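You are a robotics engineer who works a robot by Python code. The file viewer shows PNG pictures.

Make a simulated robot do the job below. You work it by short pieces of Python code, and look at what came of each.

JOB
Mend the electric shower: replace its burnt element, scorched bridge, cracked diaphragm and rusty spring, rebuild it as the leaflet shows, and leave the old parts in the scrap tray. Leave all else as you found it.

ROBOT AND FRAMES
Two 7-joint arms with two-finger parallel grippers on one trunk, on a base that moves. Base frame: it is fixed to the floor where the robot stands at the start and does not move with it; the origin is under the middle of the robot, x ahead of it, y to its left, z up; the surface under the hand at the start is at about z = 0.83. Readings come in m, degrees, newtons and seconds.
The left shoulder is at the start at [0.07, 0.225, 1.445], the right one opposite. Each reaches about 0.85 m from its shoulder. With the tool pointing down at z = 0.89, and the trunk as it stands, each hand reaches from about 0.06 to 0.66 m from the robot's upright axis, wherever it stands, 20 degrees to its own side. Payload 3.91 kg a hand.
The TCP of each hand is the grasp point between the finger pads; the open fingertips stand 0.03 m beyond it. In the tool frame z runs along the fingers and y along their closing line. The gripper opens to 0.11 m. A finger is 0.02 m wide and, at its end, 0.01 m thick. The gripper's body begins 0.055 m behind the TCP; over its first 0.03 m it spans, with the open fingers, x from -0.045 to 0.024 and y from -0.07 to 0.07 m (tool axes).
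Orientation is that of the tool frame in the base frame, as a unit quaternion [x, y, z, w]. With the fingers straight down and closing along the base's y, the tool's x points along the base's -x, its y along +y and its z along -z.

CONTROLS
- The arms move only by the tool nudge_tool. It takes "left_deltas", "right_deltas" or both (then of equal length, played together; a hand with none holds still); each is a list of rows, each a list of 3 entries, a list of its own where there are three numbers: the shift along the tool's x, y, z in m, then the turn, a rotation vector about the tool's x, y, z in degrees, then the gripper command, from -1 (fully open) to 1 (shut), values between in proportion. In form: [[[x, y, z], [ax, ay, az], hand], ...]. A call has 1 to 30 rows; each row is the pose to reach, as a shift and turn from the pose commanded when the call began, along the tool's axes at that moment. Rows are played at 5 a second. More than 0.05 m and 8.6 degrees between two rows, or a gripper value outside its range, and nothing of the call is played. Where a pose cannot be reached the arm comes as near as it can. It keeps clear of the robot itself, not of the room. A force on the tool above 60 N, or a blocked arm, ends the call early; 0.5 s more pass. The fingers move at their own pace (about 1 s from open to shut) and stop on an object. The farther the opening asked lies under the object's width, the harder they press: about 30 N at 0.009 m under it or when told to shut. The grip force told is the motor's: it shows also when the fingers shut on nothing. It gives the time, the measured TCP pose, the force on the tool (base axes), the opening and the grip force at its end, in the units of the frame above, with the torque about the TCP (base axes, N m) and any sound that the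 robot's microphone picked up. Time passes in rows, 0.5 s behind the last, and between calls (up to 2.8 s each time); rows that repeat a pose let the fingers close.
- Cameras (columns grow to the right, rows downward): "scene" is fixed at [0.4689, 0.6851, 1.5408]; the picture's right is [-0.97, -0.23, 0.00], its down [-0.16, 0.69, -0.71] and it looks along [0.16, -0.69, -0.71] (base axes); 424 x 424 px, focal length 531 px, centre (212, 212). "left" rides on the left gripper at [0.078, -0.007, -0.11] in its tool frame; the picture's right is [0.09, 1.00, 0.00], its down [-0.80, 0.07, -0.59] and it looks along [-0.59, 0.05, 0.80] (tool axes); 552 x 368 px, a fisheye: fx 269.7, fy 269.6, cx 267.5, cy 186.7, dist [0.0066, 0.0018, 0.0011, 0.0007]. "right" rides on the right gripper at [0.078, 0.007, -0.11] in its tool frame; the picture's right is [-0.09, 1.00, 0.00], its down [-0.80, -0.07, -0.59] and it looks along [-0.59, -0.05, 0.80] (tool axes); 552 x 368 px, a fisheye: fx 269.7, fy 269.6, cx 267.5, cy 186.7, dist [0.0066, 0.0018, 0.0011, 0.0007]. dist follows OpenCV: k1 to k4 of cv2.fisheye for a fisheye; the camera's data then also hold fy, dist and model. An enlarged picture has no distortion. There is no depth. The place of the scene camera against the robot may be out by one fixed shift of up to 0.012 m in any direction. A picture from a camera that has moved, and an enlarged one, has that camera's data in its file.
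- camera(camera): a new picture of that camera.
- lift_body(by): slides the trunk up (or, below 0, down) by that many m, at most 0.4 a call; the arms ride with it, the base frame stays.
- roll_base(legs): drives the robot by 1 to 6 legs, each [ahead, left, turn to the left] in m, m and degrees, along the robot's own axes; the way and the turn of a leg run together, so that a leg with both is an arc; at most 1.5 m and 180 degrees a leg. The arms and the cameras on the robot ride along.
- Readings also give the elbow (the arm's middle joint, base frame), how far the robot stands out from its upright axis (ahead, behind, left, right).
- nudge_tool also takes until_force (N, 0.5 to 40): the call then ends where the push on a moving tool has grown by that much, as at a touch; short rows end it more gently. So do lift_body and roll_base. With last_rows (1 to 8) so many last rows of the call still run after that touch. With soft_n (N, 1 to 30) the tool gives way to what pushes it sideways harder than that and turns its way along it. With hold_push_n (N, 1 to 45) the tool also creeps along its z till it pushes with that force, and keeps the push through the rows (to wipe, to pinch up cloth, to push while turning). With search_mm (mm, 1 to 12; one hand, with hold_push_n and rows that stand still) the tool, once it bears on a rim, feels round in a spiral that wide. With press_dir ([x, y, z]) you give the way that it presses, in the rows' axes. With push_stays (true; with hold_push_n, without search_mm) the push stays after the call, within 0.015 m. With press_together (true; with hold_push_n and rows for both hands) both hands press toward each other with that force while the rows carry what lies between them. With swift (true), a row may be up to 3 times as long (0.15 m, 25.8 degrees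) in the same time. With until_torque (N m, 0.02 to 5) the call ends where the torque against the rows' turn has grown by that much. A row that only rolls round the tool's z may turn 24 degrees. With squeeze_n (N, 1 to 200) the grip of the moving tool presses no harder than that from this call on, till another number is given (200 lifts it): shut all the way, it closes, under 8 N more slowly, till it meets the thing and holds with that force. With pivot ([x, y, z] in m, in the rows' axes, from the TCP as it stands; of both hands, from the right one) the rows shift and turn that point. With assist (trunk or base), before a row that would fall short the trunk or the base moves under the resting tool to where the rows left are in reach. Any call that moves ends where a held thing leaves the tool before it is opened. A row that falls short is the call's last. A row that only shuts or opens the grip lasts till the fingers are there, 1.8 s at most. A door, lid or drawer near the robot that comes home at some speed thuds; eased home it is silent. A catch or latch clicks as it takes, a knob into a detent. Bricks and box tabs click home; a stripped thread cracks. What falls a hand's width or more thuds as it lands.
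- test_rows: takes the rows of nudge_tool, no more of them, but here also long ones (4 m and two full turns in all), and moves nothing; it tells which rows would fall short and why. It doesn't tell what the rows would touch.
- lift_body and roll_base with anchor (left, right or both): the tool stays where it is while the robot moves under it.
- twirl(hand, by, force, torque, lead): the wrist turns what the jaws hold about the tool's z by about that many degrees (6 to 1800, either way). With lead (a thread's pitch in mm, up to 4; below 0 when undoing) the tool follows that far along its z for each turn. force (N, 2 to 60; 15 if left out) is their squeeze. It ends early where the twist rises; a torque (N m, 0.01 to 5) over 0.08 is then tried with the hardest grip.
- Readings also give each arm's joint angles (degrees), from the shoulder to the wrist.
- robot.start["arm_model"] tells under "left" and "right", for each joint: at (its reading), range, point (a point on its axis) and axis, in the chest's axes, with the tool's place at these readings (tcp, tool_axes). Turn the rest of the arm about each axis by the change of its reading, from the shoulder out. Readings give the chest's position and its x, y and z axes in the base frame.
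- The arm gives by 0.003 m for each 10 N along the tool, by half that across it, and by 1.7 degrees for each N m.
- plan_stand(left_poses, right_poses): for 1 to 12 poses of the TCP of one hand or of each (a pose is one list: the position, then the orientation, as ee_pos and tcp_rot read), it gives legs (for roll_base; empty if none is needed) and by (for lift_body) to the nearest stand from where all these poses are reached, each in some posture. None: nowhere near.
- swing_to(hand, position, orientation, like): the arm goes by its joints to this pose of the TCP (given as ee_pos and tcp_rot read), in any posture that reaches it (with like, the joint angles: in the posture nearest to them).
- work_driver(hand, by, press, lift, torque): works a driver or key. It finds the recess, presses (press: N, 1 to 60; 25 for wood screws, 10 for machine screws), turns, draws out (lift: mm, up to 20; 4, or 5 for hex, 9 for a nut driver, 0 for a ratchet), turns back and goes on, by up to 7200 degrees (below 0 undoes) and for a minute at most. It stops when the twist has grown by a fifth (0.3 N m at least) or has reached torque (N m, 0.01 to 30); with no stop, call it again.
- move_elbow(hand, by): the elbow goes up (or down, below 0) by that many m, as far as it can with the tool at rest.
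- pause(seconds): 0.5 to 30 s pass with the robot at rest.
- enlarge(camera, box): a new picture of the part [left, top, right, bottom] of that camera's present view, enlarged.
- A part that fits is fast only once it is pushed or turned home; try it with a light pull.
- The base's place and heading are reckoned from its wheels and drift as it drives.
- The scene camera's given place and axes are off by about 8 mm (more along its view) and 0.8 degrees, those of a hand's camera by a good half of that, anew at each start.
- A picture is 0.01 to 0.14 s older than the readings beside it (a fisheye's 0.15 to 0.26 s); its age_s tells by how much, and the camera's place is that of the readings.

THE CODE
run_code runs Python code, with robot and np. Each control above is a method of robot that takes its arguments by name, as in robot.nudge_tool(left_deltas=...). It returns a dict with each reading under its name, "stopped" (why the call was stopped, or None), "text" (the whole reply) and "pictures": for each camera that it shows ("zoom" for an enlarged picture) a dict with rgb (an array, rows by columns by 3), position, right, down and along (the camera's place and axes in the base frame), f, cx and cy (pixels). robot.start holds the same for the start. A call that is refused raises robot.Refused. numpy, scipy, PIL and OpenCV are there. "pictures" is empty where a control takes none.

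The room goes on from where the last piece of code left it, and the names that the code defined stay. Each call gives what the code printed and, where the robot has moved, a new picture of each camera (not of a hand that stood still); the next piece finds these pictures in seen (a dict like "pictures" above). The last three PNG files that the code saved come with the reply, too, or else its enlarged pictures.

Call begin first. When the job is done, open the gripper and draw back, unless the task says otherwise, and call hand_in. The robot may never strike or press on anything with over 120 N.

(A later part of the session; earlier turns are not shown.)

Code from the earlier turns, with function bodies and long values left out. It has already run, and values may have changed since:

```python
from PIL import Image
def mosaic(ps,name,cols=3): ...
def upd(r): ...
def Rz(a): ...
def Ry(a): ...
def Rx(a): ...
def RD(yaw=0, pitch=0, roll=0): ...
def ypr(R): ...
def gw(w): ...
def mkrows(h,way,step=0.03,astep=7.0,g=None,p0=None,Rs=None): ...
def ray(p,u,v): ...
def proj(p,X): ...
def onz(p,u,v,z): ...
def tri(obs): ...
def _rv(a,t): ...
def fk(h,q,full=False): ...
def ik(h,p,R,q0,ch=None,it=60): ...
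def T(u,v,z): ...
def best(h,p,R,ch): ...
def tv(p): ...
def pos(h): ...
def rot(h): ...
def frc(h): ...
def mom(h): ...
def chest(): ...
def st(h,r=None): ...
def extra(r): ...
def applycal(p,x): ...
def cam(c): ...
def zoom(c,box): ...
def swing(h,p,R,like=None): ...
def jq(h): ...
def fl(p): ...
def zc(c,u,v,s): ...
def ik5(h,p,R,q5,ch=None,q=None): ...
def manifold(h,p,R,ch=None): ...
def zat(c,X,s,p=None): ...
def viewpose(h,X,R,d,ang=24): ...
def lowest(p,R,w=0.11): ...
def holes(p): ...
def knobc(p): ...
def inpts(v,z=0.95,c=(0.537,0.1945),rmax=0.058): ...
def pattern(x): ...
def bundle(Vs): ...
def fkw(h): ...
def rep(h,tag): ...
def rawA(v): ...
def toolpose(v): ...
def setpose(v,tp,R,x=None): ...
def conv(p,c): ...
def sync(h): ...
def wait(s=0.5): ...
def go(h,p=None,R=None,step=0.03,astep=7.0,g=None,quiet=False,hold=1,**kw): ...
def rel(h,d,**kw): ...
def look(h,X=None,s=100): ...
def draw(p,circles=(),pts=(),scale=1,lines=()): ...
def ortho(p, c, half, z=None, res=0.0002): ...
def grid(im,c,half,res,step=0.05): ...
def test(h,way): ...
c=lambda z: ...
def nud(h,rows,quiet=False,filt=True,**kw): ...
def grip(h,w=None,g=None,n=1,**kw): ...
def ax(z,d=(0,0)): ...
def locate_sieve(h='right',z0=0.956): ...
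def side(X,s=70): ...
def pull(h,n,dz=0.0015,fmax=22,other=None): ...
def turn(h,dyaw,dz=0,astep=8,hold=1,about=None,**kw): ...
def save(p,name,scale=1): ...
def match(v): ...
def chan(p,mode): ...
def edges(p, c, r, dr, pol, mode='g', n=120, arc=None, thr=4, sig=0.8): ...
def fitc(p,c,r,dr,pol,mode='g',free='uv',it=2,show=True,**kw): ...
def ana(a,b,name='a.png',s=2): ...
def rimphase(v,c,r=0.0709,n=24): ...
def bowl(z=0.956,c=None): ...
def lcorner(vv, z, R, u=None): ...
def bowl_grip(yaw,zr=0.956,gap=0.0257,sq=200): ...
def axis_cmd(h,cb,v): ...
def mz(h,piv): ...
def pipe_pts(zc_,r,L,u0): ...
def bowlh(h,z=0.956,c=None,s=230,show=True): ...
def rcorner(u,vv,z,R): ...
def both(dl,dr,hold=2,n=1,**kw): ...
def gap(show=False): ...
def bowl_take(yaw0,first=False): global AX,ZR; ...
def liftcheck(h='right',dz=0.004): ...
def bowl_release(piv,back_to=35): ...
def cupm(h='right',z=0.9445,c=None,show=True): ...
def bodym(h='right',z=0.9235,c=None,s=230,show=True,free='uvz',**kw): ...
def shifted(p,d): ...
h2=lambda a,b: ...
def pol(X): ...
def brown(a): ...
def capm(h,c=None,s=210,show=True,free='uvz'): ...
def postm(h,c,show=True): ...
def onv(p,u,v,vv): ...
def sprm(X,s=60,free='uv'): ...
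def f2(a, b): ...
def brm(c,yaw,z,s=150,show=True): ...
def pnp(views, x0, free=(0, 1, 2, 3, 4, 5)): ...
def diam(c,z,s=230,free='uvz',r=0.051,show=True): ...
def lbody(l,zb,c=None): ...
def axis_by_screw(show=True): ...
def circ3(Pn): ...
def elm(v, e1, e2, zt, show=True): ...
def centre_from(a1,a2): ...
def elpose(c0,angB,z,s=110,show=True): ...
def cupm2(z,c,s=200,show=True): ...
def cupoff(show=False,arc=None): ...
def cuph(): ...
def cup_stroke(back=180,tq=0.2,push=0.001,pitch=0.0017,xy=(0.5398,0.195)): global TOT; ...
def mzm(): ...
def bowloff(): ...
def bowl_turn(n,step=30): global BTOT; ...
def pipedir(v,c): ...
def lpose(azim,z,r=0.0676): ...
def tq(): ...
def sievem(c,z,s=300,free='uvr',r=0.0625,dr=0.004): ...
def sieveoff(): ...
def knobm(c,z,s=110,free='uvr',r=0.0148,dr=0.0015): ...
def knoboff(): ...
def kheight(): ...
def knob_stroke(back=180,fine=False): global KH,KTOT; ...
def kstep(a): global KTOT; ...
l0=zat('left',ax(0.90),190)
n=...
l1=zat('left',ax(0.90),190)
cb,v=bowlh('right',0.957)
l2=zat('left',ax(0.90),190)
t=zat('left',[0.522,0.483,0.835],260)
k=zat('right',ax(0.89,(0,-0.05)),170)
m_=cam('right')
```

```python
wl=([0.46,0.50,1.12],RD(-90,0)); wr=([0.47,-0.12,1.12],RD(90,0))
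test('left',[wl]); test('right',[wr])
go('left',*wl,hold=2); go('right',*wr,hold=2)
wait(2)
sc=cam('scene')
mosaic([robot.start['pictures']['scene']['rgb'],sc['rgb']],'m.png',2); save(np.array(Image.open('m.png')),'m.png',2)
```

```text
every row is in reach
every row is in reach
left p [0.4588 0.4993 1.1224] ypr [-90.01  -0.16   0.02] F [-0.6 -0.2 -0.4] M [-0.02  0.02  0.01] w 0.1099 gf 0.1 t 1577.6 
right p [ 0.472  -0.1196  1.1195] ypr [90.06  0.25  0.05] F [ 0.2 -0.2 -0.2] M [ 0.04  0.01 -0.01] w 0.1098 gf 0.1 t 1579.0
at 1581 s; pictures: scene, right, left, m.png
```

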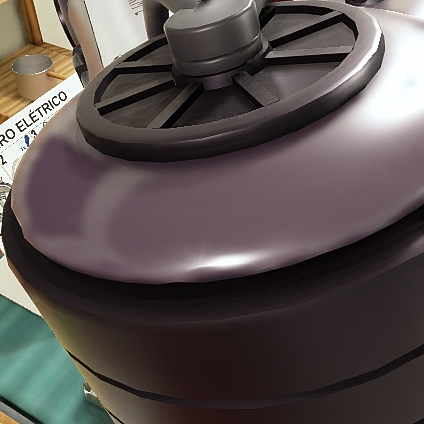

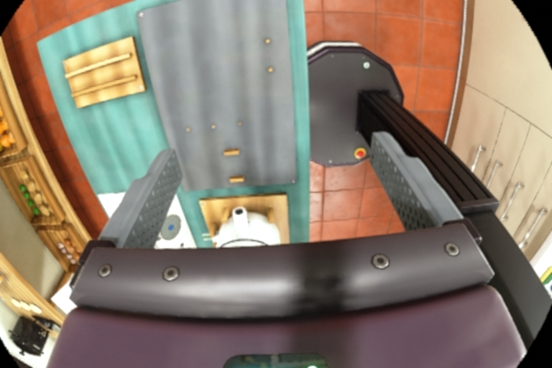

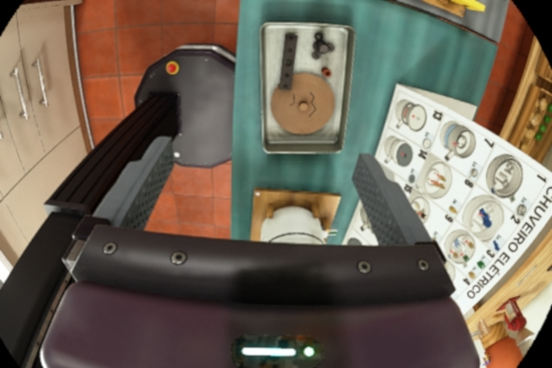

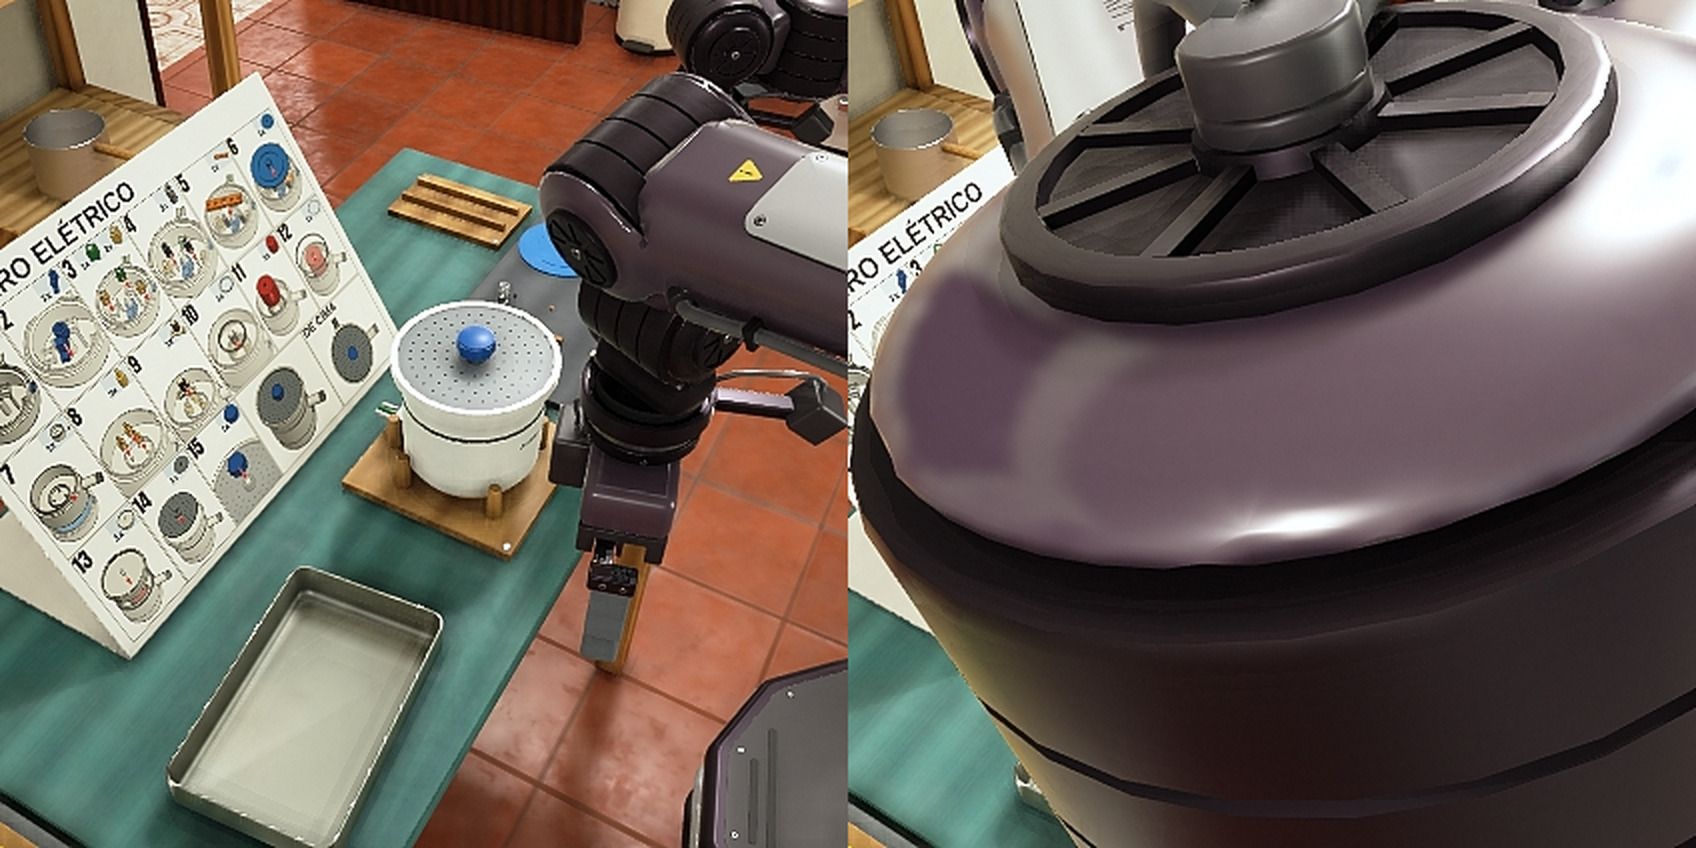

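```python
go('left',[0.50,0.47,1.04],RD(-90,0),hold=2)
r=upd(robot.move_elbow(hand='left',by=-0.12)); extra(r); sync('left'); st('left'); jq('left')
sc=cam('scene')
mosaic([robot.start['pictures']['scene']['rgb'],sc['rgb']],'m.png',2); save(np.array(Image.open('m.png')),'m.png',2)
```

```text
left p [0.5018 0.4718 1.0411] ypr [-90.01  -0.16   0.02] F [ 0.5  0.3 -0.4] M [-0.02  0.   -0.01] w 0.1099 gf 0.0 t 1583.2 
  >> left hand out of reach, approached as far as the arm can: row 1
left p [0.502  0.4713 1.0408] ypr [-90.01  -0.16   0.02] F [-0.5 -0.   0.5] M [0.02 0.01 0.04] w 0.1099 gf 0.1 t 1585.3 
left q [11.1, 70.2, -35.4, 125.5, -82.3, -29.3, 41.9] elbow [0.3154 0.6888 1.3383]
at 1585 s; pictures: scene, left, m.png
```

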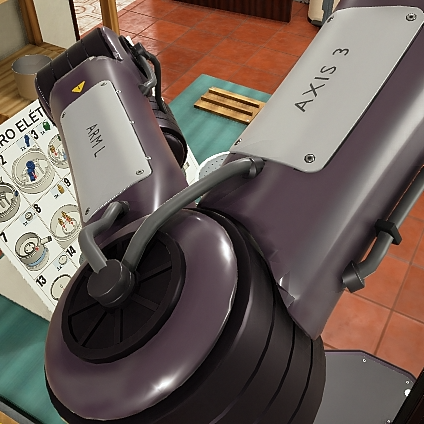

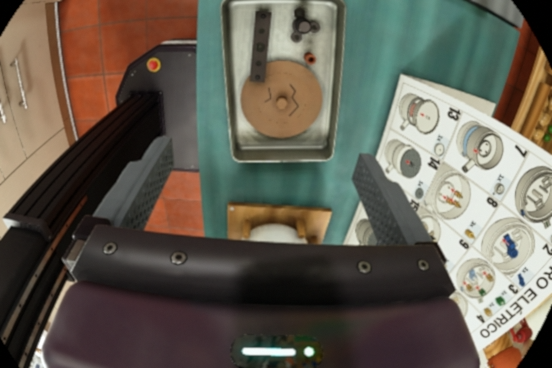

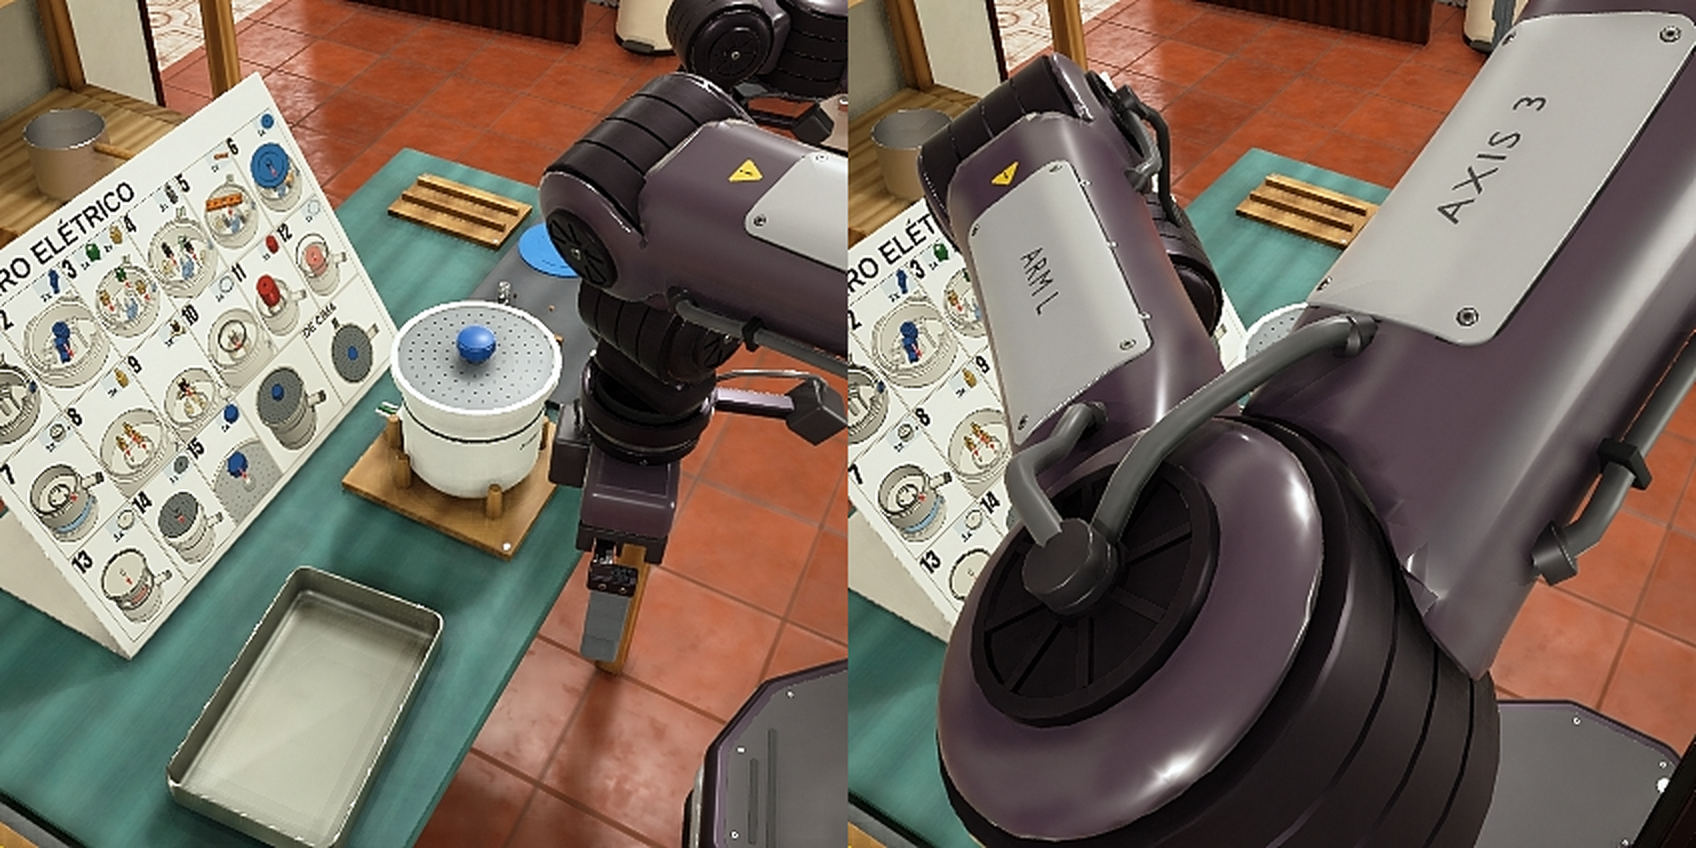

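Request:
hand_in()

```text
Handed in.
```

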